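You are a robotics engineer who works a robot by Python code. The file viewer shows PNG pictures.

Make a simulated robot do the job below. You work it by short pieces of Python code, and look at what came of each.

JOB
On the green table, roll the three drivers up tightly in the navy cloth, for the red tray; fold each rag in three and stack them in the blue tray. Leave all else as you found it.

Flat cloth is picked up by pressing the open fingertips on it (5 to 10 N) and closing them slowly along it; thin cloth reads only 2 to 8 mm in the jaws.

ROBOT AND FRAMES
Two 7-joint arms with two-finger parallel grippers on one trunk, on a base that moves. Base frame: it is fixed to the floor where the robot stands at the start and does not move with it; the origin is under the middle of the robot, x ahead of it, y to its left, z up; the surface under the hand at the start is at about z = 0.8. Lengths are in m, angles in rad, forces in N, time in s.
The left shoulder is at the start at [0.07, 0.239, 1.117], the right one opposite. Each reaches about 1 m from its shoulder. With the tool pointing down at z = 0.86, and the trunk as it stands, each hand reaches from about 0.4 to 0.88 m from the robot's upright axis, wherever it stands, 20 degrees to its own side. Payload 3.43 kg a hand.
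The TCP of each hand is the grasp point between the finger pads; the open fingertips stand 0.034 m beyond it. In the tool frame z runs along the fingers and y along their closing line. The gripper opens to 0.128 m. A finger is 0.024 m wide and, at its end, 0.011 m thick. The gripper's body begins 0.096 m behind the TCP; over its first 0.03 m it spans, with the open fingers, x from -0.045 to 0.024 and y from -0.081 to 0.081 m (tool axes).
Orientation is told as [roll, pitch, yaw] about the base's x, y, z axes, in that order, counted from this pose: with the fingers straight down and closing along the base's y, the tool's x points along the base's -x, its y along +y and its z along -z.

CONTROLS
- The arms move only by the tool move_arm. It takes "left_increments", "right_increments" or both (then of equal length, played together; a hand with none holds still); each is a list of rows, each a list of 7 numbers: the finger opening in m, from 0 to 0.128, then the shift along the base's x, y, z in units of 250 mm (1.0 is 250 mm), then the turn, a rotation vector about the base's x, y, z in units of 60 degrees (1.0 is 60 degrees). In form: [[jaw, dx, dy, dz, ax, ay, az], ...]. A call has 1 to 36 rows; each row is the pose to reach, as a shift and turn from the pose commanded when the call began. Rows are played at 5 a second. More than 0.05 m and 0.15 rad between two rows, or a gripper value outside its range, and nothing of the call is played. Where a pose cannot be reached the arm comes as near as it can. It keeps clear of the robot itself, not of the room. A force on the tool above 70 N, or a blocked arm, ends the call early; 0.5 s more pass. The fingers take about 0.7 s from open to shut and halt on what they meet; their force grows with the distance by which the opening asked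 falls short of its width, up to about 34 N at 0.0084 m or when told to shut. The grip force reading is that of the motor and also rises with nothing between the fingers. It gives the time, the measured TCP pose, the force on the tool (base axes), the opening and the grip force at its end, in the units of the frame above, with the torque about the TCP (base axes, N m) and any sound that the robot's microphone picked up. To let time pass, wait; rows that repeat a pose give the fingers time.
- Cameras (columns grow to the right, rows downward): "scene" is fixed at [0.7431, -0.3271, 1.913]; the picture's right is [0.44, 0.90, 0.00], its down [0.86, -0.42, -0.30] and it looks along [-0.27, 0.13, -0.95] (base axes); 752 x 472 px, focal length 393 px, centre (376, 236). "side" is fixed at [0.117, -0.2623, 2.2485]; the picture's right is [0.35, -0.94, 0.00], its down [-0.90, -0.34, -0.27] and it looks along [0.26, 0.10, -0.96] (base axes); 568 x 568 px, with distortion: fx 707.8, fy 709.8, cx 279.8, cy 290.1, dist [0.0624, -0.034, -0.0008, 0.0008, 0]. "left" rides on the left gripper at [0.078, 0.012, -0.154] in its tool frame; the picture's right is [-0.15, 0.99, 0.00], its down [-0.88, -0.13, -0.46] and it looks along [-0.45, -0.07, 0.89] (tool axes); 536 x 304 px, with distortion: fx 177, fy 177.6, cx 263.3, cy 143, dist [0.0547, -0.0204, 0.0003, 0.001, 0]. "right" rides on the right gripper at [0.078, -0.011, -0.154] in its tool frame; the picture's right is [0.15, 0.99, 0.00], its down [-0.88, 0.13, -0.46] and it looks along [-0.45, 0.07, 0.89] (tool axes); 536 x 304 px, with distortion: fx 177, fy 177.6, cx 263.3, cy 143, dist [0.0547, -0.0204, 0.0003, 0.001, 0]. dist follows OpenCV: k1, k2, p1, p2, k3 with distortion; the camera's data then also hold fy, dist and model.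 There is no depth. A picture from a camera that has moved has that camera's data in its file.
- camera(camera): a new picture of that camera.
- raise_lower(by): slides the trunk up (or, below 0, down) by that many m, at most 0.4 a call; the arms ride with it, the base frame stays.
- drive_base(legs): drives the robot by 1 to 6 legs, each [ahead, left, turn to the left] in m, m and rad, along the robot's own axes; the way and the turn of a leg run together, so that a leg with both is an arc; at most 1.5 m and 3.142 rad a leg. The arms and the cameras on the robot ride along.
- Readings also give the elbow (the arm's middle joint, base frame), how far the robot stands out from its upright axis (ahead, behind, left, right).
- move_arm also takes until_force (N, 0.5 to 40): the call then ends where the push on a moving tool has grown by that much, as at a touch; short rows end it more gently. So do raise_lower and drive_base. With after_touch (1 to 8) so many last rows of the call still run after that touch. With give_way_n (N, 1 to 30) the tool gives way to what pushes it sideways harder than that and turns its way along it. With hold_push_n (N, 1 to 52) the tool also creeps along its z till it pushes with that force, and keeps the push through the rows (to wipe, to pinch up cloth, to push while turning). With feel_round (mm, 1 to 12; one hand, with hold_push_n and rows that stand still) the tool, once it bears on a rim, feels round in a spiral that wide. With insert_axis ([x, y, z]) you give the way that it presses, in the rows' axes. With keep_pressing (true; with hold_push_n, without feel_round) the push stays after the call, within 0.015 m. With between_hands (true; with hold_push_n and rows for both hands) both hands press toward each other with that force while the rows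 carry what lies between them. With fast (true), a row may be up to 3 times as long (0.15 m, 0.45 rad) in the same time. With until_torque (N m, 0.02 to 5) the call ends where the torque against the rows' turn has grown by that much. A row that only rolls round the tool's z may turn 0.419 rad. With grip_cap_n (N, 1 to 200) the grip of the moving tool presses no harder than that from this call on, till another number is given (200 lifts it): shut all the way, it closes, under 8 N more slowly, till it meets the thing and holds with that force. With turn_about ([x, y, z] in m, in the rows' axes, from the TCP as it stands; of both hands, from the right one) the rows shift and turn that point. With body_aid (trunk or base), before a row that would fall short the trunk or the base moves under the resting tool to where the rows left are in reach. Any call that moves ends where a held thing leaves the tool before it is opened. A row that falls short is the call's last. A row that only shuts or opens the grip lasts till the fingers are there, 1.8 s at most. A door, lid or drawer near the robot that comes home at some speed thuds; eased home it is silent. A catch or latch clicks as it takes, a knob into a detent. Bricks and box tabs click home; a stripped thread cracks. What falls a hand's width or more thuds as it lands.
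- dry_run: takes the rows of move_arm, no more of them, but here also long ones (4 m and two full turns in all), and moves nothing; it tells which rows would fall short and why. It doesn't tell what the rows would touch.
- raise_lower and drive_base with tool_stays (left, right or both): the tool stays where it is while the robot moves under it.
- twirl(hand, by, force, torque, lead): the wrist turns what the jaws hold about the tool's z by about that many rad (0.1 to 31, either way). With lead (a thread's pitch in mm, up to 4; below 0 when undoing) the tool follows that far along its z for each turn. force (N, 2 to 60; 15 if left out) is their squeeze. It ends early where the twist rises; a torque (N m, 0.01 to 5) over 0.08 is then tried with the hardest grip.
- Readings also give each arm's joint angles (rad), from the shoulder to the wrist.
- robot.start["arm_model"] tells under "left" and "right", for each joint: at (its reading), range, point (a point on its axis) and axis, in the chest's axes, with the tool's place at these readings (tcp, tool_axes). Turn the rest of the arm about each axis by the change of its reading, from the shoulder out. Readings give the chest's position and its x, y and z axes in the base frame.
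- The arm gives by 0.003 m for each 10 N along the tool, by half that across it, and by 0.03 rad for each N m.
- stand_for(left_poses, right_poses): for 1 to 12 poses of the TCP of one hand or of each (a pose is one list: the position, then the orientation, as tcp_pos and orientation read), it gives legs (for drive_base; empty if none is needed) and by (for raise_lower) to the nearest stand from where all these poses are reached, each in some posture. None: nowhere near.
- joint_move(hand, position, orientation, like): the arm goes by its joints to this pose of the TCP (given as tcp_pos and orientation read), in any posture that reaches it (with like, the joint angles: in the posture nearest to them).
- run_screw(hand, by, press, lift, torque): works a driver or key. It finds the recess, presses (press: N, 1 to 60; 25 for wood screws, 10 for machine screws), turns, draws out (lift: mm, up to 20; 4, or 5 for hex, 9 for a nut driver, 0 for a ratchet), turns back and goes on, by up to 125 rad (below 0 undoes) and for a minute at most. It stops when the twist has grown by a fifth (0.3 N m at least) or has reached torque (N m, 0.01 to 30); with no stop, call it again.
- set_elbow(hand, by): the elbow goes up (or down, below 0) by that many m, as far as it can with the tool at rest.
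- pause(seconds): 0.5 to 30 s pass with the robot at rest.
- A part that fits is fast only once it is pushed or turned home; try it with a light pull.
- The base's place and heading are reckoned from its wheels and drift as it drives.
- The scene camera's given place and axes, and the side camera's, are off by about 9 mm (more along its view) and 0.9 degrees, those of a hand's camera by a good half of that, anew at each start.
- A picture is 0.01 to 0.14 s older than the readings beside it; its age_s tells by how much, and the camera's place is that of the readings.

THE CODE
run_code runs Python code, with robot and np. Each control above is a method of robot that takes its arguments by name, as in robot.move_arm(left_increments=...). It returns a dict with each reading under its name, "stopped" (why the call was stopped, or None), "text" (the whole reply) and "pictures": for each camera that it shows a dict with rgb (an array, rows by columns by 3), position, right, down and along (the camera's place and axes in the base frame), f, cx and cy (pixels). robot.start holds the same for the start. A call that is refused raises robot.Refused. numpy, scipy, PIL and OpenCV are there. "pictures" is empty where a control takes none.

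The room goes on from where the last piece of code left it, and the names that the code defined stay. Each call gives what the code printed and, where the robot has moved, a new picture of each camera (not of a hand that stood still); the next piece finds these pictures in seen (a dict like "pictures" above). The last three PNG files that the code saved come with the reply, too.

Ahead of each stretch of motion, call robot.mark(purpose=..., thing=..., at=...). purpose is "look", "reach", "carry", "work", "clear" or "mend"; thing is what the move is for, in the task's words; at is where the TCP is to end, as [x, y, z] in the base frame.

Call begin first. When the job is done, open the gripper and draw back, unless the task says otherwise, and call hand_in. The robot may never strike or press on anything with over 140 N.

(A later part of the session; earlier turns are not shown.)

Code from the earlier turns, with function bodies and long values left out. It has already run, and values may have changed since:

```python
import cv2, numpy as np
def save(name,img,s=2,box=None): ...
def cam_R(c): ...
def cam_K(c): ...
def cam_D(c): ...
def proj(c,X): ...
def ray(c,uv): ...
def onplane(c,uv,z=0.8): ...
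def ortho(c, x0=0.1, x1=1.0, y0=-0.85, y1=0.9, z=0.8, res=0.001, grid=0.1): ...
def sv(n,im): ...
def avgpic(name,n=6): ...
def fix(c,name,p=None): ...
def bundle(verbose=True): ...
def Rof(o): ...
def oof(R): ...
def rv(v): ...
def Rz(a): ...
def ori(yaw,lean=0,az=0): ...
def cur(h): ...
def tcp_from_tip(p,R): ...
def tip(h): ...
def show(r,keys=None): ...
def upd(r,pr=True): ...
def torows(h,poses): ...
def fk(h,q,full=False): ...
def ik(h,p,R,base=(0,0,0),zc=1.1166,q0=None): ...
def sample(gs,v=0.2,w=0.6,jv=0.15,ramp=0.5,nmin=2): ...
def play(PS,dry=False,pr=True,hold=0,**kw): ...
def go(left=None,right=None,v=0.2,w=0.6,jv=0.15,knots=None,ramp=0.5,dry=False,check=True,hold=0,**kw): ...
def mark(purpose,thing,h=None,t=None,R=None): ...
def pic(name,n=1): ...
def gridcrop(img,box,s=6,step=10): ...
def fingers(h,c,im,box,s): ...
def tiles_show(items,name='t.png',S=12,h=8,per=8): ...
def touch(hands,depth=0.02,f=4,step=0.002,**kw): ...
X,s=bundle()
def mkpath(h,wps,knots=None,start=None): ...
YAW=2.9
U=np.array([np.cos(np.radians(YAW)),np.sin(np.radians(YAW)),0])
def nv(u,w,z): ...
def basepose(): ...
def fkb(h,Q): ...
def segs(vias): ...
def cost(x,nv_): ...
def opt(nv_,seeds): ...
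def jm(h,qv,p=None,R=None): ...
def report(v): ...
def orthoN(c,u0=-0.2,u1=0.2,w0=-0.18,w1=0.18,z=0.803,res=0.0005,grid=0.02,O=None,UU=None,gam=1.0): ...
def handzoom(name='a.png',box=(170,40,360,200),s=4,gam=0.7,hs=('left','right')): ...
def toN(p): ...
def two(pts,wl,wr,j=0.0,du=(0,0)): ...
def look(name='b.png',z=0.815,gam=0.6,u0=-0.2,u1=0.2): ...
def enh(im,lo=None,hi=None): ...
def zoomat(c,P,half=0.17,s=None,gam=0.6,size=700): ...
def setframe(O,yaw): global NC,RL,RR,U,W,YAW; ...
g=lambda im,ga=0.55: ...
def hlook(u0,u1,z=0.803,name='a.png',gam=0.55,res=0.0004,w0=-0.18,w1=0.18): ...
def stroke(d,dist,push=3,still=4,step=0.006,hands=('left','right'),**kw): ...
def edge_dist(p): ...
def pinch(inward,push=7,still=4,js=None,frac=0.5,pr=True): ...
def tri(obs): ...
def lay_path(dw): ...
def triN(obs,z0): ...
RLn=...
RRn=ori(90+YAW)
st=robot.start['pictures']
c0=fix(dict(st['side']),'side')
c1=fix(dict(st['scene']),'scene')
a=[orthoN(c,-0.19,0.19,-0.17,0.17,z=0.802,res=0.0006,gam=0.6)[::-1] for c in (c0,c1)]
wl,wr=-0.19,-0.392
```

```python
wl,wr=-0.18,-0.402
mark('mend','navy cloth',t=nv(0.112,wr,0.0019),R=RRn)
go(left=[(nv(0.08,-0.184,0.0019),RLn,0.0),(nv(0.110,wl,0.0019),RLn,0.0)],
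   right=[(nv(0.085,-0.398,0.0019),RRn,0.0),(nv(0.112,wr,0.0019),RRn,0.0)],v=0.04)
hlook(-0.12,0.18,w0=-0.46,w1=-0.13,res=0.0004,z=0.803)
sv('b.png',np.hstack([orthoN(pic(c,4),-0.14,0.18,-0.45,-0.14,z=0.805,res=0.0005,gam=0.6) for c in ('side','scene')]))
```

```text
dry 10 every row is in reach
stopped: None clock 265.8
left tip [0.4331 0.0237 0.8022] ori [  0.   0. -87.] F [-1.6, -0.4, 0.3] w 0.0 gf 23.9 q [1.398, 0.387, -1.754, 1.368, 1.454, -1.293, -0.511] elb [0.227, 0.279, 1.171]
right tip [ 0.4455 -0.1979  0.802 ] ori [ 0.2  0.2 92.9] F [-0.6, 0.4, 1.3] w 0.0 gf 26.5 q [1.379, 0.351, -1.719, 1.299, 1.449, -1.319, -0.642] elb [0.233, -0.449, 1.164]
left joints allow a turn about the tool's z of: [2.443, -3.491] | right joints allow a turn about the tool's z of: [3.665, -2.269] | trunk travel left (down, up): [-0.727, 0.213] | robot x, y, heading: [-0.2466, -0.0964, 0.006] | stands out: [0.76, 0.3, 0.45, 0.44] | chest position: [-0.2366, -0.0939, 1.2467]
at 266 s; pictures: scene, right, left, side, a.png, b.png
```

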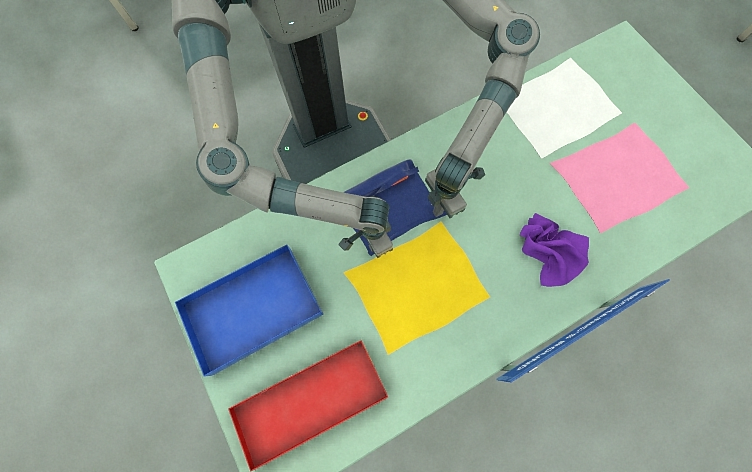

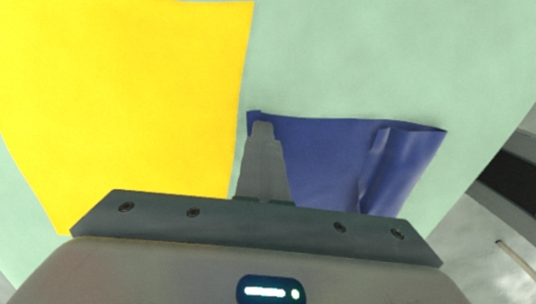

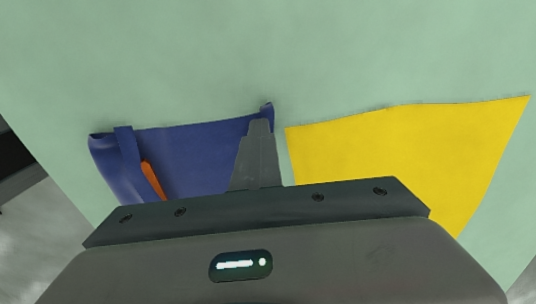

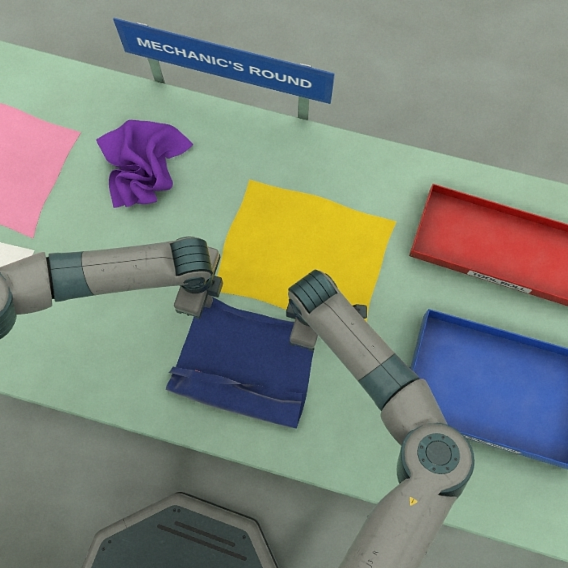

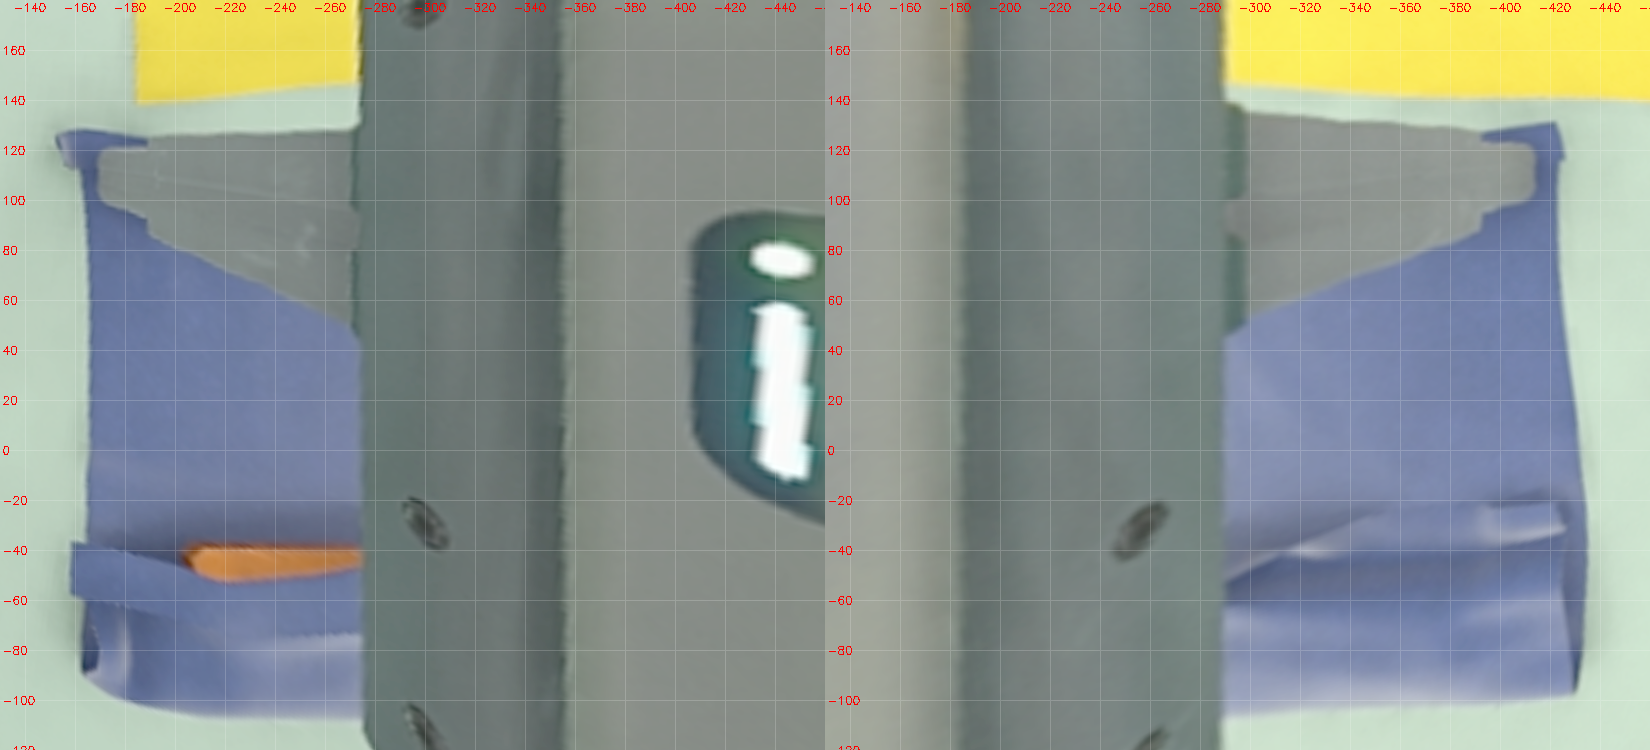

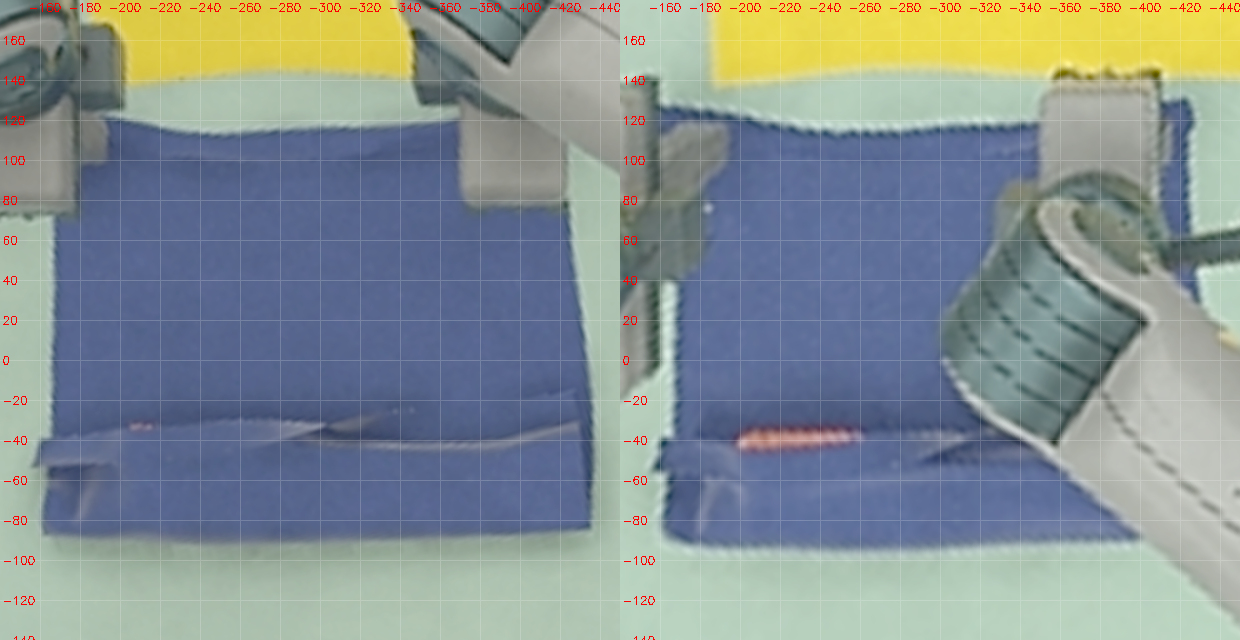

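```python
wl,wr=-0.18,-0.405
mark('reach','navy cloth',t=nv(0.105,wr,0.004),R=RRn)
go(left=[(nv(0.107,wl,0.008),RLn,0.0),(nv(0.097,wl,0.024),RLn,0.026)],right=[(nv(0.109,-0.403,0.008),RRn,0.0),(nv(0.099,wr,0.024),RRn,0.026)],v=0.06,pr=False,check=False)
cl=pic('left',8); cr=pic('right',8)
sv('a.png',np.hstack([orthoN(cl,0.06,0.16,-0.25,-0.14,z=0.803,res=0.00014,gam=0.55,grid=0.01),orthoN(cr,0.06,0.16,-0.45,-0.34,z=0.803,res=0.00014,gam=0.55,grid=0.01)]))
sv('b.png',np.hstack([orthoN(pic(c,4),-0.14,0.18,-0.45,-0.14,z=0.805,res=0.0005,gam=0.6) for c in ('side','scene')]))
```

```text
at 267 s; pictures: scene, right, left, side, a.png, b.png
```

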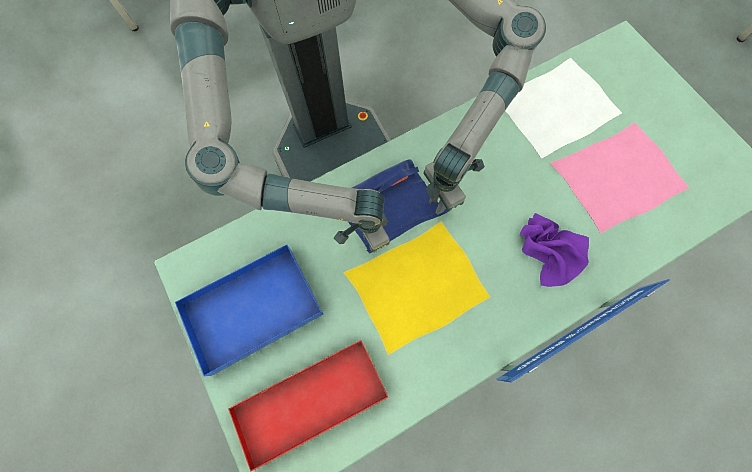

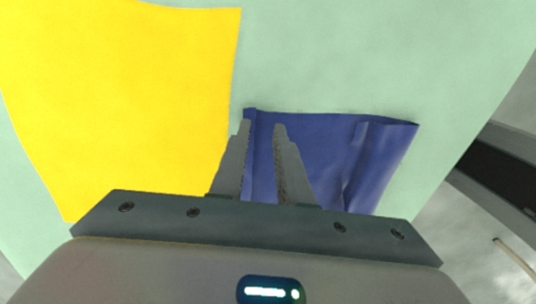

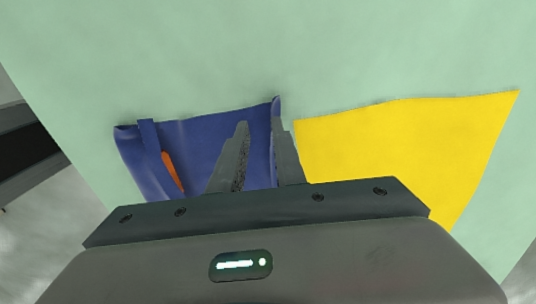

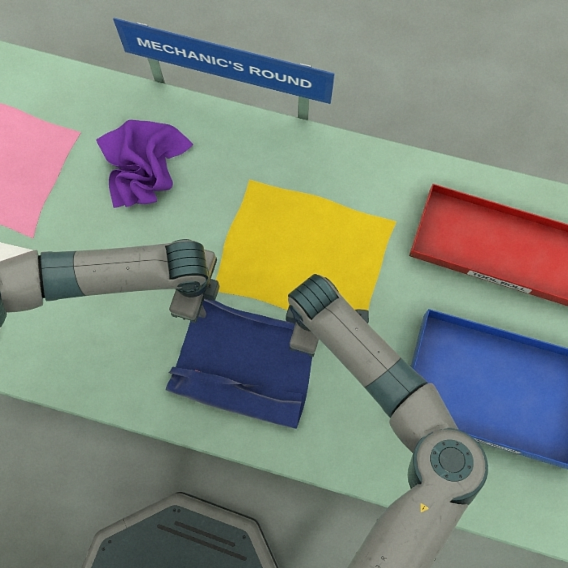

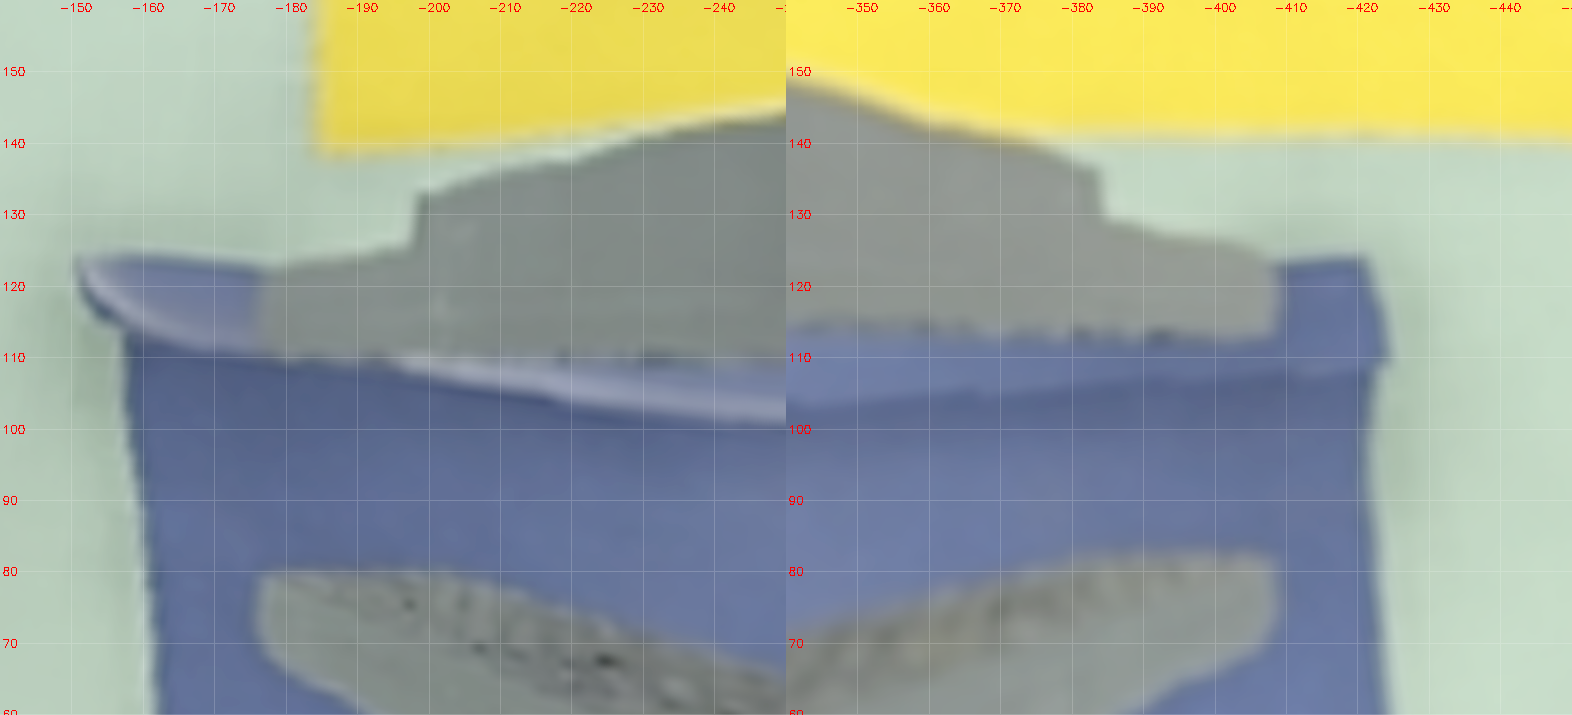

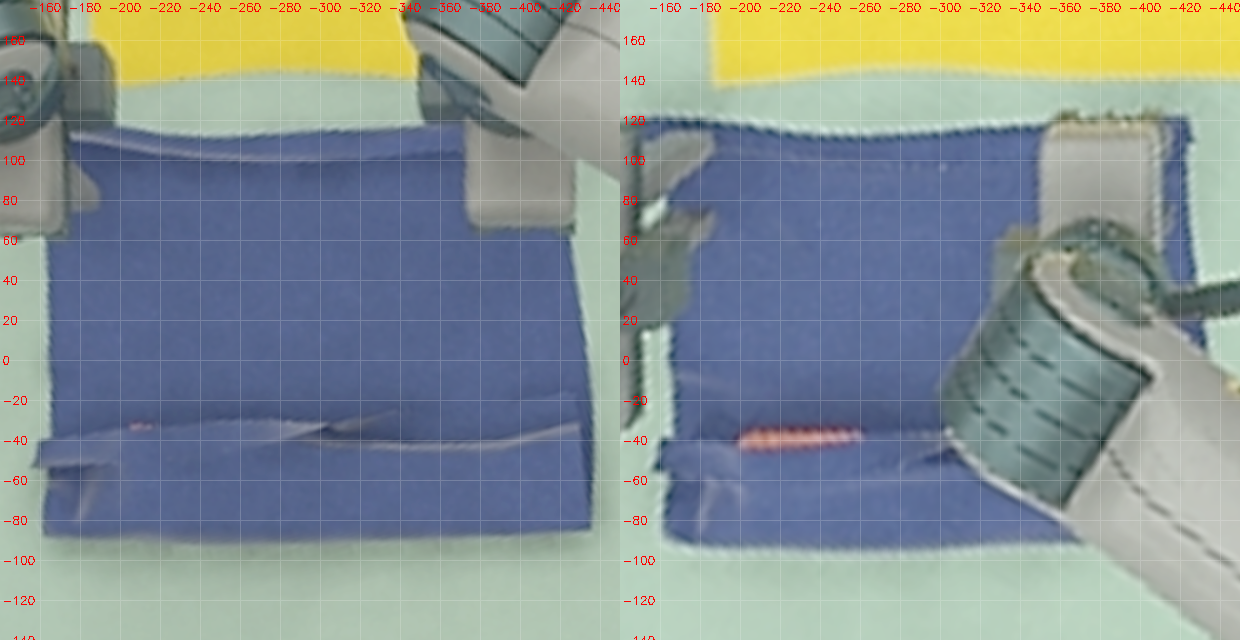

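```python
wl,wr=-0.178,-0.407
go(left=[(nv(0.1115,wl,0.021),RLn,0.026),(nv(0.1125,wl,0.004),RLn,0.026)],right=[(nv(0.112,wr,0.021),RRn,0.026),(nv(0.113,wr,0.004),RRn,0.026)],v=0.05,pr=False,check=False)
handzoom('b.png',box=(200,80,330,170),s=7,gam=0.55)
mark('work','navy cloth',t=nv(0.101,wr,0.001),R=RRn)
pinch({'left':-U,'right':-U},push=6,still=3,js=[0.022,0.018,0.013,0.0],frac=0.5)
print(toN(tip('left')),toN(tip('right')))
handzoom('a.png',box=(200,80,330,170),s=7,gam=0.55)
```

```text
stopped: None clock 275.6
left tip [0.4237 0.0246 0.8011] ori [  0.   -0.1 -87.1] F [-0.8, -0.4, 5.4] w 0.0028 gf 3.3 q [1.386, 0.403, -1.74, 1.401, 1.436, -1.302, -0.49] elb [0.225, 0.285, 1.166]
right tip [ 0.4366 -0.2031  0.8012] ori [-0.1 -0.1 92.9] F [0.6, 1.2, 7.1] w 0.0022 gf 33.7 q [1.379, 0.377, -1.724, 1.346, 1.438, -1.311, -0.62] elb [0.23, -0.46, 1.163]
left joints allow a turn about the tool's z of: [2.443, -3.491] | right joints allow a turn about the tool's z of: [3.665, -2.269] | trunk travel left (down, up): [-0.727, 0.213] | robot x, y, heading: [-0.2466, -0.0964, 0.006] | stands out: [0.74, 0.3, 0.46, 0.45] | chest position: [-0.2379, -0.0938, 1.2465]
[ 0.1012 -0.1787  0.0011] [ 0.1025 -0.4068  0.0012]
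at 276 s; pictures: scene, right, left, side, b.png, a.png
```

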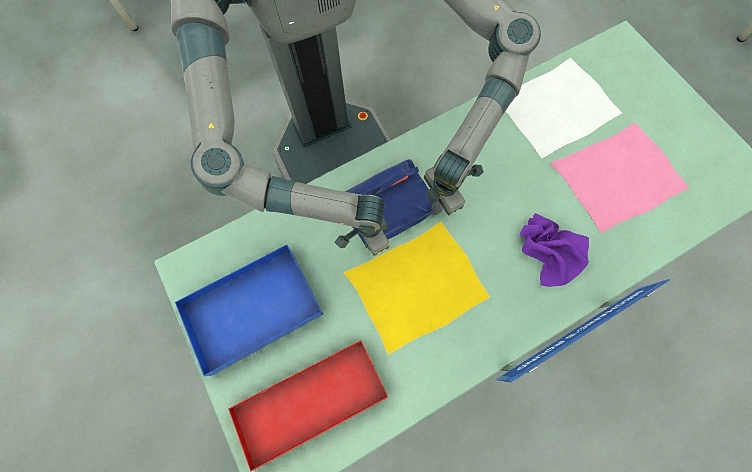

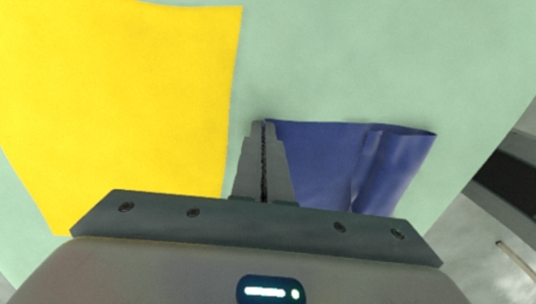

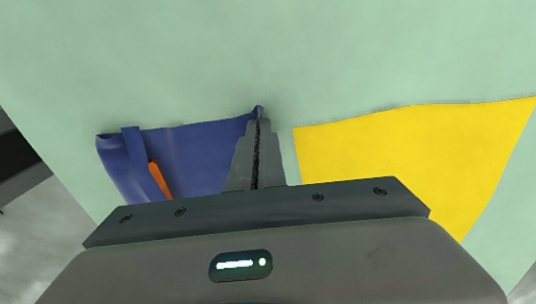

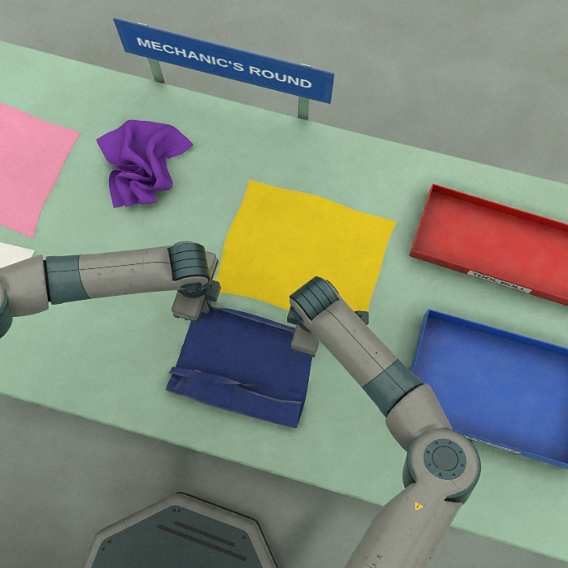

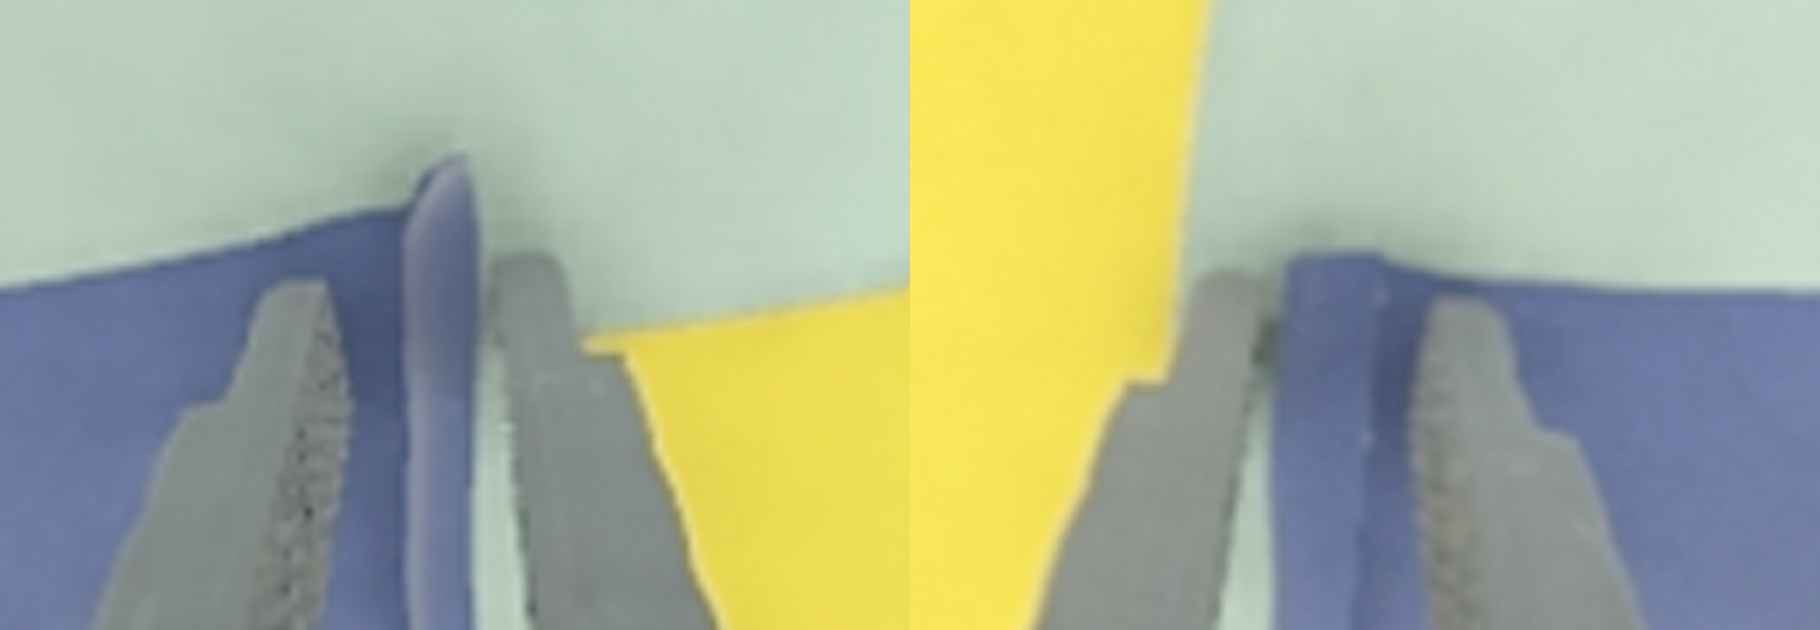

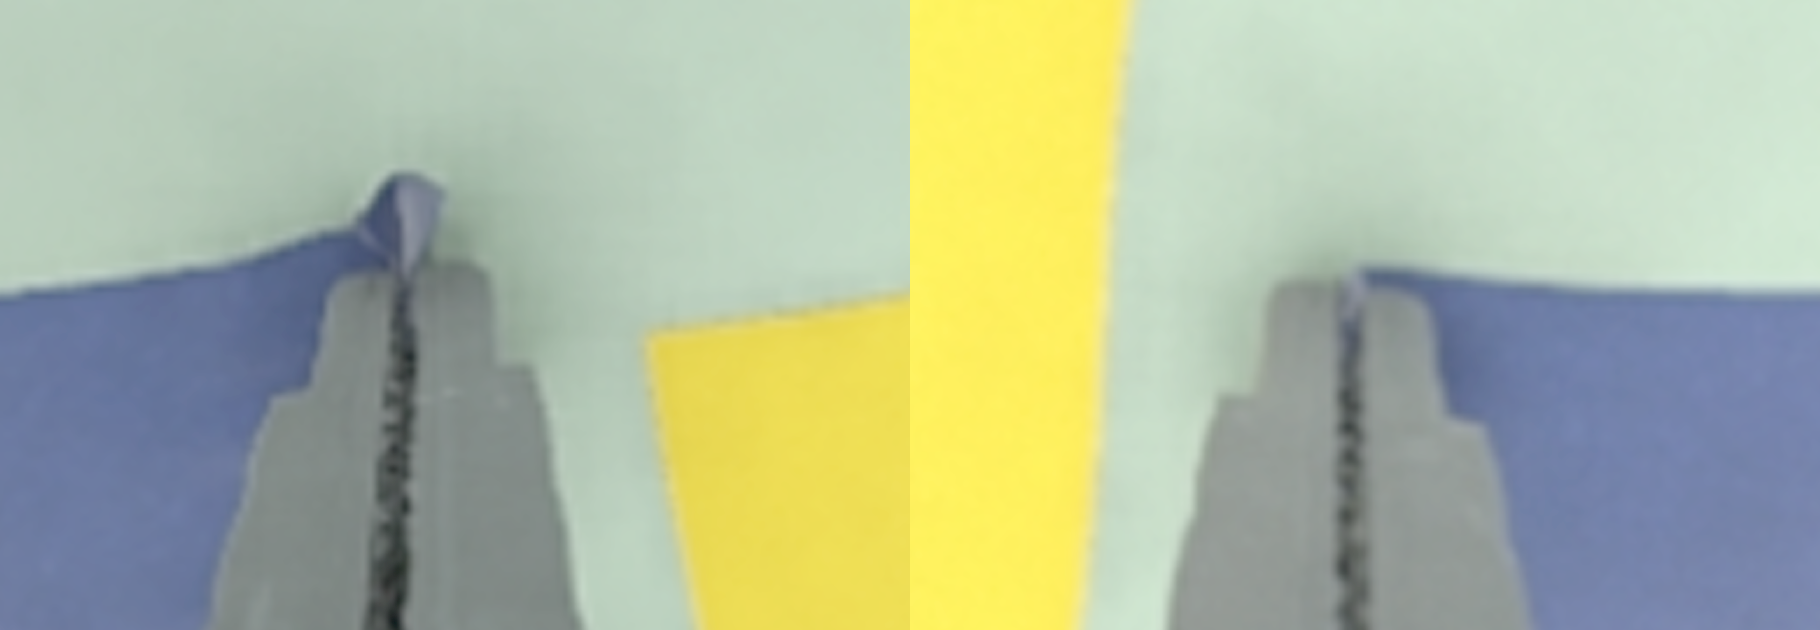

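```python
mark('work','navy cloth',t=nv(-0.15,wr,0.018),R=ori(90+YAW,30,YAW))
P=[(0.098,0.025,0),(0.085,0.066,0),(0.059,0.098,2),(0.018,0.126,5),(-0.031,0.136,9),(-0.078,0.128,14),(-0.115,0.103,19),(-0.141,0.068,24),(-0.152,0.032,29),(-0.152,0.017,30)]
go(**two(P,wl,wr),v=0.11,w=0.45)
handzoom('a.png',box=(150,60,380,190),s=4,gam=0.55)
sv('b.png',np.hstack([orthoN(pic(c,4),-0.2,0.04,-0.45,-0.14,z=0.82,res=0.0005,gam=0.6) for c in ('side','scene')]))
```

```text
dry 22 left hand would fall short: row 19 (row 19: joint 4 at its end (1 is at the shoulder); short by 0.011 m and 0.035 rad; another posture of the arm reaches the last pose; with body_aid the robot looks for a place from which the rows are in reach)
right hand would fall short: row 19, 20 (row 19: joint 4 at its end (1 is at the shoulder); short by 0.021 m and 0.052 rad; another posture of the arm reaches the last pose; with body_aid the robot looks for a place from which the rows are in reach)
Traceback (most recent call last):
  File "code93", line 3, in <module>
    go(**two(P,wl,wr),v=0.11,w=0.45)
    ~~^^^^^^^^^^^^^^^^^^^^^^^^^^^^^^
  File "code6", line 47, in go
    if check and not play(PS,dry=True): raise Exception('not in reach')
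                                        ^^^^^^^^^^^^^^^^^^^^^^^^^^^^^^^
Exception: not in reach
at 276 s; pictures: scene, side
```

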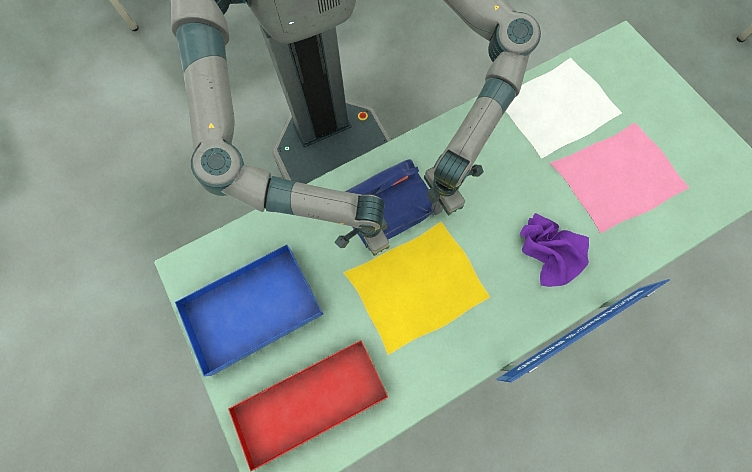

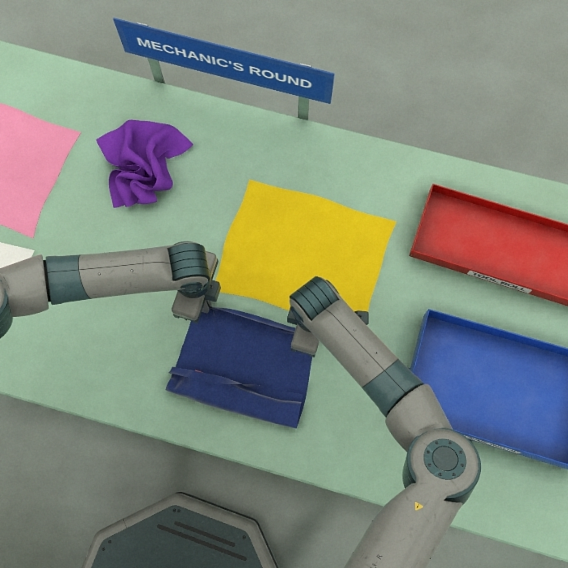

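```python
d=0.05
mark('work','navy cloth',t=nv(-0.152+d,wr,0.017),R=ori(90+YAW,28,YAW))
P=[(0.112,0.016,0),(0.098+d,0.034,0)]+[(u+d,z,a) for u,z,a in [(0.085,0.066,0),(0.059,0.098,2),(0.018,0.126,5),(-0.031,0.136,9),(-0.078,0.128,13),(-0.115,0.103,18),(-0.141,0.068,23),(-0.152,0.032,27),(-0.152,0.017,28)]]
go(**two(P,wl,wr),v=0.1,w=0.45)
handzoom('a.png',box=(150,60,380,190),s=4,gam=0.55)
sv('b.png',np.hstack([orthoN(pic(c,4),-0.16,0.08,-0.45,-0.14,z=0.82,res=0.0005,gam=0.6) for c in ('side','scene')]))
```

```text
dry 25 every row is in reach
stopped: None clock 281.1
left tip [0.221  0.015  0.8149] ori [ 27.8   0.4 -87.1] F [-1.9, -0.3, 1.0] w 0.002 gf 33.9 q [1.3, 0.48, -1.977, 2.381, 0.583, -1.637, 0.497] elb [0.202, 0.318, 1.129]
right tip [ 0.2315 -0.214   0.8142] ori [-28.    0.2  92.8] F [-0.5, 1.2, 0.5] w 0.0022 gf 33.9 q [1.265, 0.576, -1.934, 2.386, 0.536, -1.571, 0.323] elb [0.184, -0.54, 1.123]
left joints allow a turn about the tool's z of: [4.014, -3.316] | right joints allow a turn about the tool's z of: [4.363, -3.84] | trunk travel left (down, up): [-0.727, 0.213] | robot x, y, heading: [-0.2466, -0.0964, 0.006] | stands out: [0.54, 0.3, 0.49, 0.52] | chest position: [-0.2382, -0.0942, 1.2469]
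at 281 s; pictures: scene, right, left, side, a.png, b.png
```

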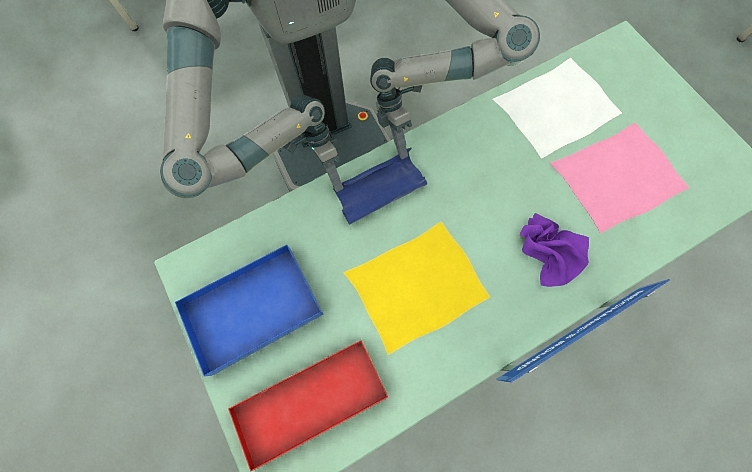

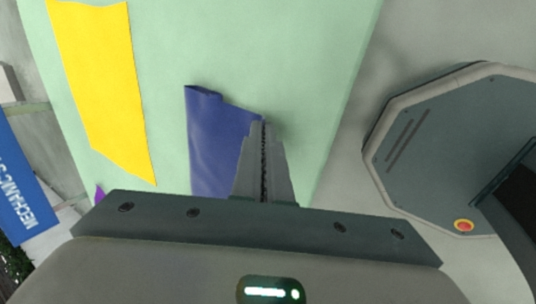

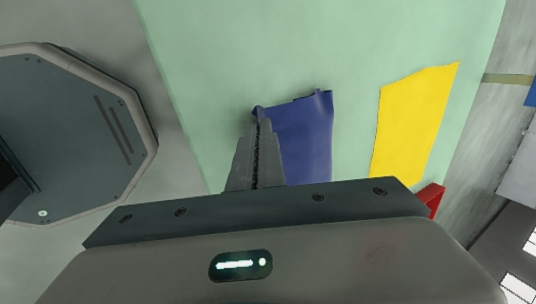

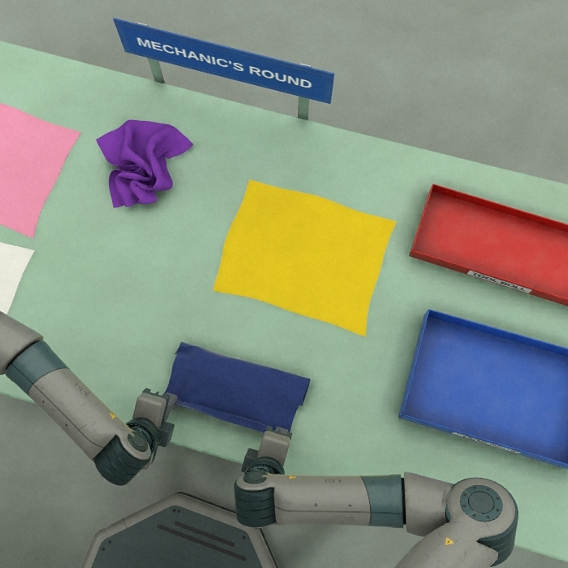

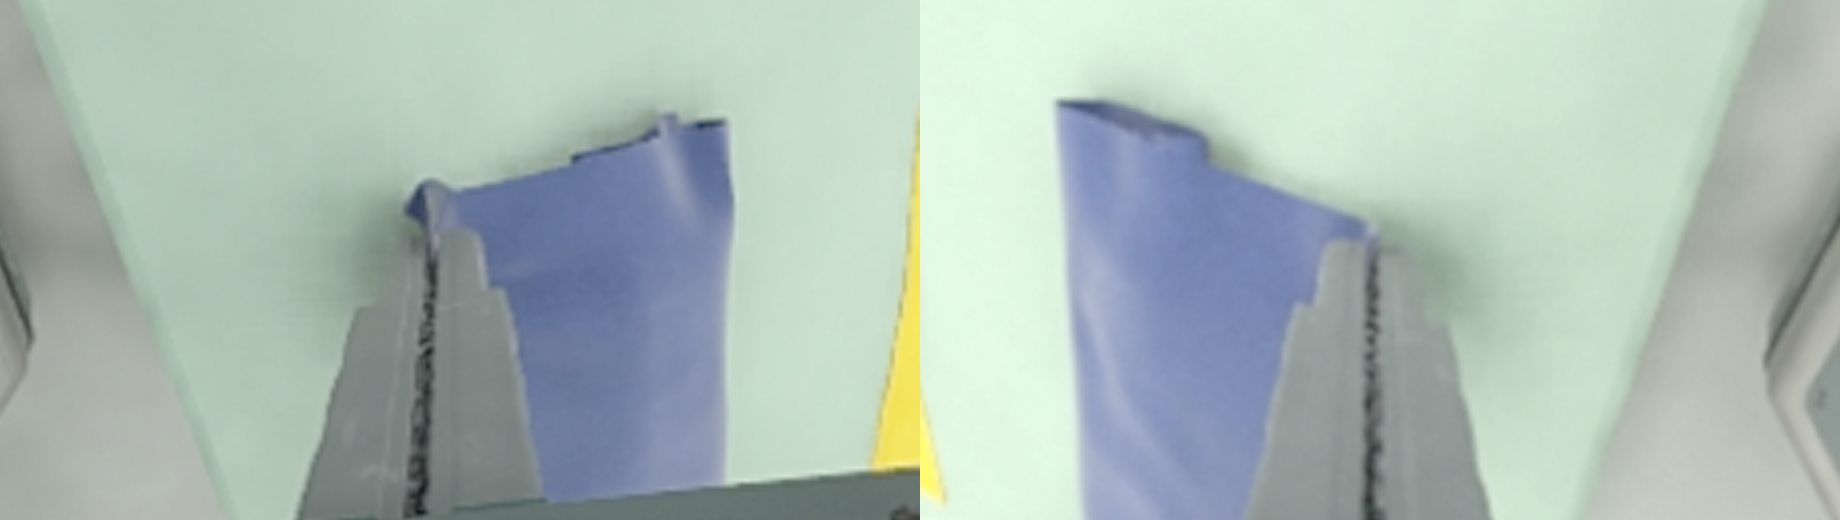

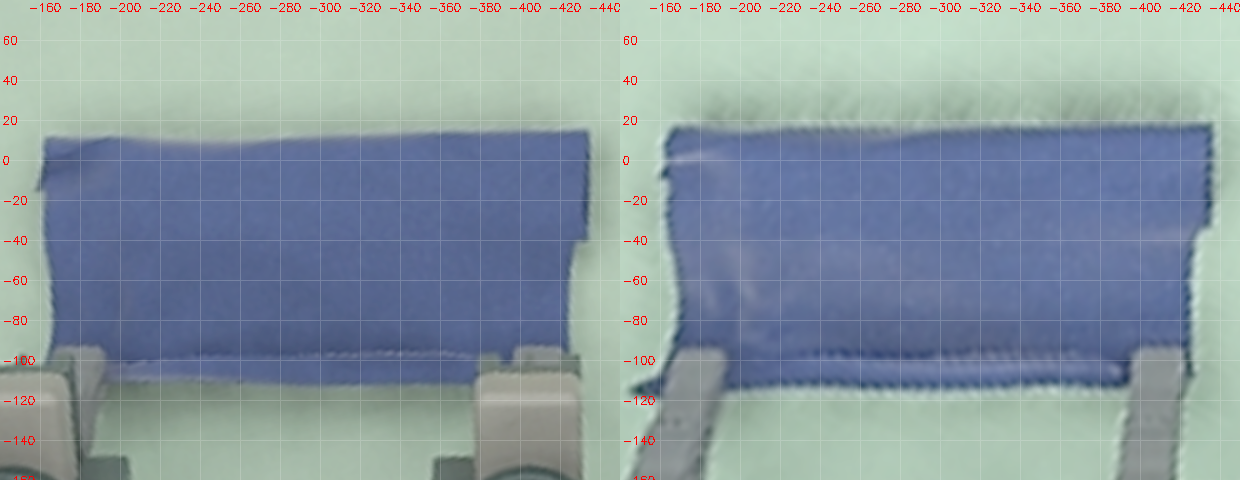

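```python
go(**two([(-0.092,0.0125,28)],wl,wr),v=0.04,pr=False,check=False)
mark('clear','navy cloth',t=nv(-0.11,wr,0.04),R=ori(90+YAW,20,YAW))
PS={}
for h,w_ in (('left',wl),('right',wr)):
    R=ori((-90 if h=='left' else 90)+YAW,28,YAW); p=tcp_from_tip(nv(-0.092,w_,0.0135),R); PS[h]=[(p,R,0.016)]*2
play(PS,pr=False)
mark('reach','tool roll',t=nv(-0.014,-0.417,0.003),R=RRn)
Lw=[(nv(-0.108,wl,0.036),ori(-90+YAW,23,YAW),0.02),(nv(-0.075,wl,0.06),ori(-90+YAW,11,YAW),0.05),(nv(-0.015,-0.18,0.05),RLn,0.078)]
Rw=[(nv(-0.108,wr,0.036),ori(90+YAW,23,YAW),0.02),(nv(-0.075,-0.411,0.06),ori(90+YAW,11,YAW),0.05),(nv(-0.013,-0.417,0.05),RRn,0.078)]
go(left=Lw,right=Rw,v=0.12,w=0.5)
hlook(-0.13,0.05,w0=-0.46,w1=-0.13,res=0.0004,z=0.812)
sv('b.png',np.hstack([orthoN(pic(c,4),-0.14,0.06,-0.45,-0.14,z=0.812,res=0.0005,gam=0.6) for c in ('side','scene')]))
```

```text
dry 9 every row is in reach
stopped: None clock 285.2
left tip [0.3076 0.0177 0.8507] ori [  0.1  -0.2 -87.3] F [-1.7, -0.3, -0.2] w 0.077 gf 0.0 q [1.466, 0.527, -1.772, 1.888, 1.398, -1.356, -0.138] elb [0.209, 0.335, 1.199]
right tip [ 0.3219 -0.2193  0.8502] ori [ 0.   0.1 93. ] F [-0.6, 0.3, 0.4] w 0.0773 gf 0.1 q [1.47, 0.552, -1.772, 1.854, 1.41, -1.354, -0.291] elb [0.208, -0.529, 1.201]
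left joints allow a turn about the tool's z of: [2.793, -3.142] | right joints allow a turn about the tool's z of: [3.316, -2.618] | trunk travel left (down, up): [-0.727, 0.213] | robot x, y, heading: [-0.2466, -0.0964, 0.006] | stands out: [0.63, 0.3, 0.5, 0.51] | chest position: [-0.237, -0.0941, 1.2454]
at 285 s; pictures: scene, right, left, side, a.png, b.png
```

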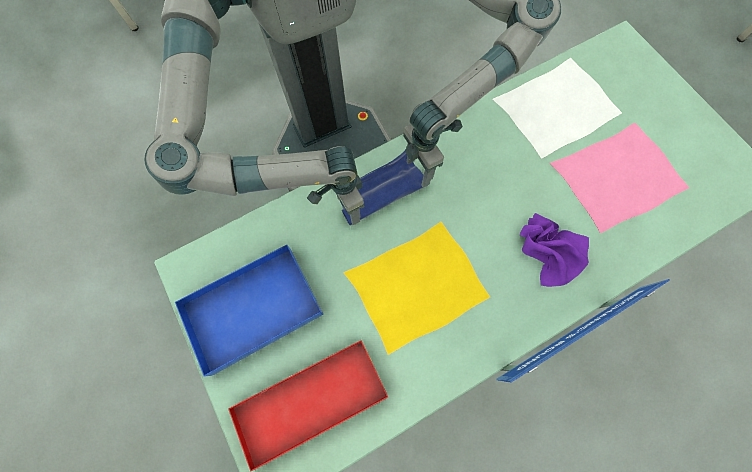

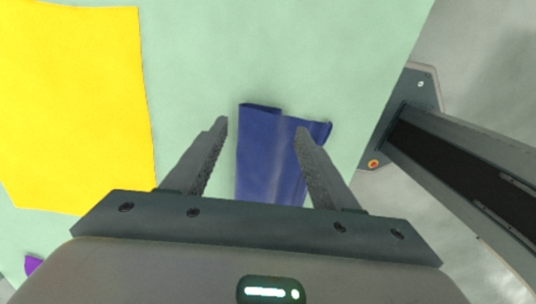

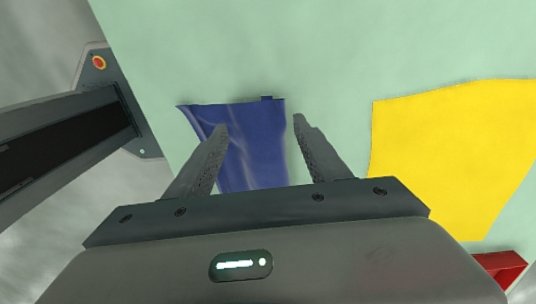

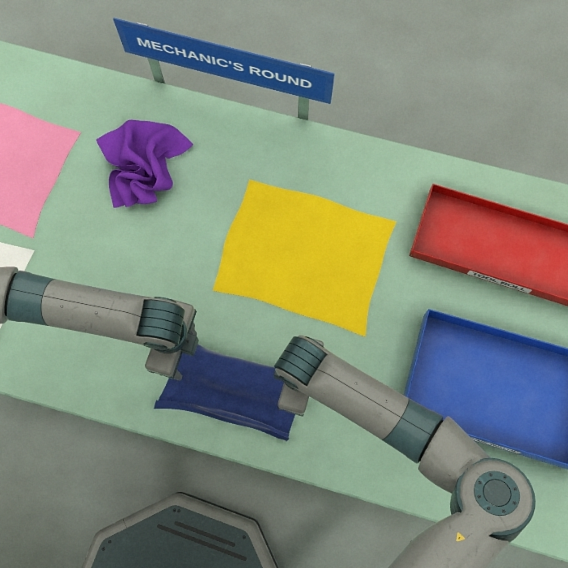

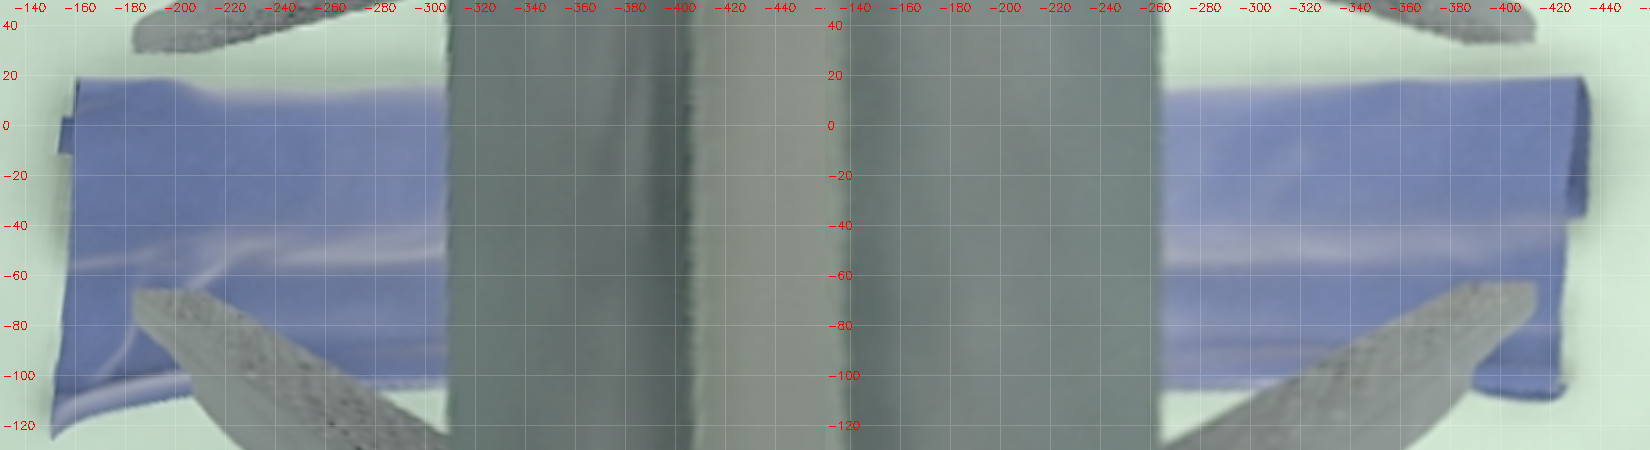

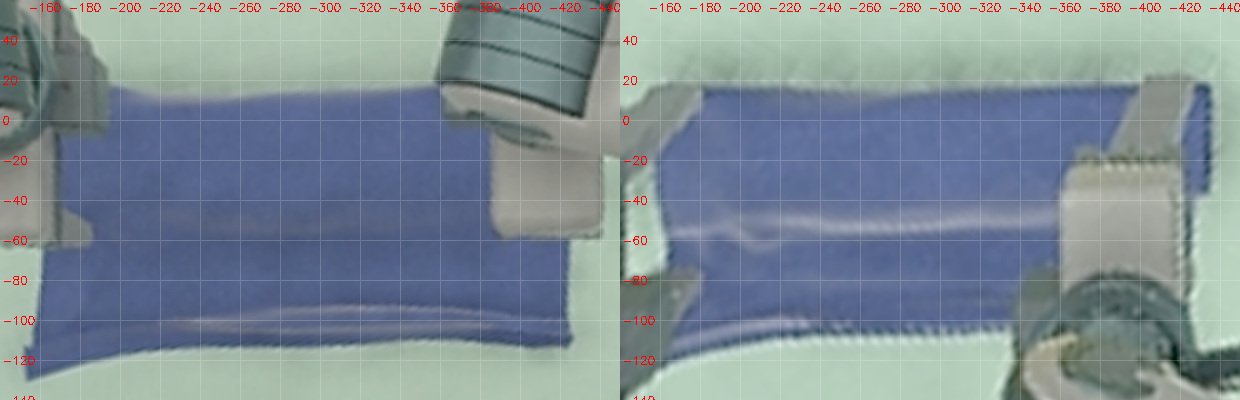

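```python
wl,wr=-0.183,-0.415; ul,ur=-0.015,-0.0125
r=go(left=[(nv(ul,wl,0.0028),RLn,0.078)],right=[(nv(ur,wr,0.0028),RRn,0.078)],v=0.07,pr=True,check=False)
PS={}
for h,u_,w_,R in (('left',ul,wl,RLn),('right',ur,wr,RRn)):
    p=tcp_from_tip(nv(u_,w_,0.0028),R); PS[h]=[(p,R,j) for j in (0.066,0.056,0.046,0.036,0.026,0.016,0.0,0.0,0.0)]
play(PS)
handzoom('a.png',box=(190,70,340,200),s=6,gam=0.55)
sv('b.png',np.hstack([orthoN(pic(c,4),-0.14,0.06,-0.45,-0.14,z=0.812,res=0.0005,gam=0.6) for c in ('side','scene')]))
```

```text
stopped: None clock 286.7
left tip [0.3085 0.0146 0.8024] ori [  0.2   0.2 -86.9] F [-1.6, -0.6, 0.8] w 0.077 gf 0.0 q [1.401, 0.497, -1.817, 1.829, 1.326, -1.3, -0.134] elb [0.21, 0.324, 1.174]
right tip [ 0.3224 -0.2168  0.8026] ori [-0.1  0.1 93. ] F [-0.1, -0.1, 0.9] w 0.0773 gf 0.0 q [1.393, 0.531, -1.799, 1.801, 1.335, -1.3, -0.298] elb [0.207, -0.521, 1.172]
left joints allow a turn about the tool's z of: [2.793, -3.491] | right joints allow a turn about the tool's z of: [3.665, -2.618] | trunk travel left (down, up): [-0.727, 0.213] | robot x, y, heading: [-0.2466, -0.0964, 0.006] | stands out: [0.63, 0.3, 0.49, 0.5] | chest position: [-0.2372, -0.094, 1.2471]
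stopped: None clock 312.8
left tip [0.3074 0.0145 0.8035] ori [  0.2   0.  -86.8] F [-1.6, -1.3, 1.1] w 0.0087 gf 5.8 q [1.4, 0.503, -1.815, 1.834, 1.326, -1.299, -0.133] elb [0.21, 0.325, 1.174]
right tip [ 0.3218 -0.2171  0.8034] ori [ 0.  -0.5 93.1] F [-0.1, 1.3, 0.7] w 0.0042 gf 32.5 q [1.391, 0.538, -1.794, 1.803, 1.34, -1.295, -0.307] elb [0.205, -0.524, 1.172]
left joints allow a turn about the tool's z of: [2.793, -3.491] | right joints allow a turn about the tool's z of: [3.665, -2.618] | trunk travel left (down, up): [-0.727, 0.213] | robot x, y, heading: [-0.2466, -0.0964, 0.006] | stands out: [0.63, 0.3, 0.49, 0.51] | chest position: [-0.2374, -0.0941, 1.2471]
at 313 s; pictures: scene, right, left, side, a.png, b.png
```

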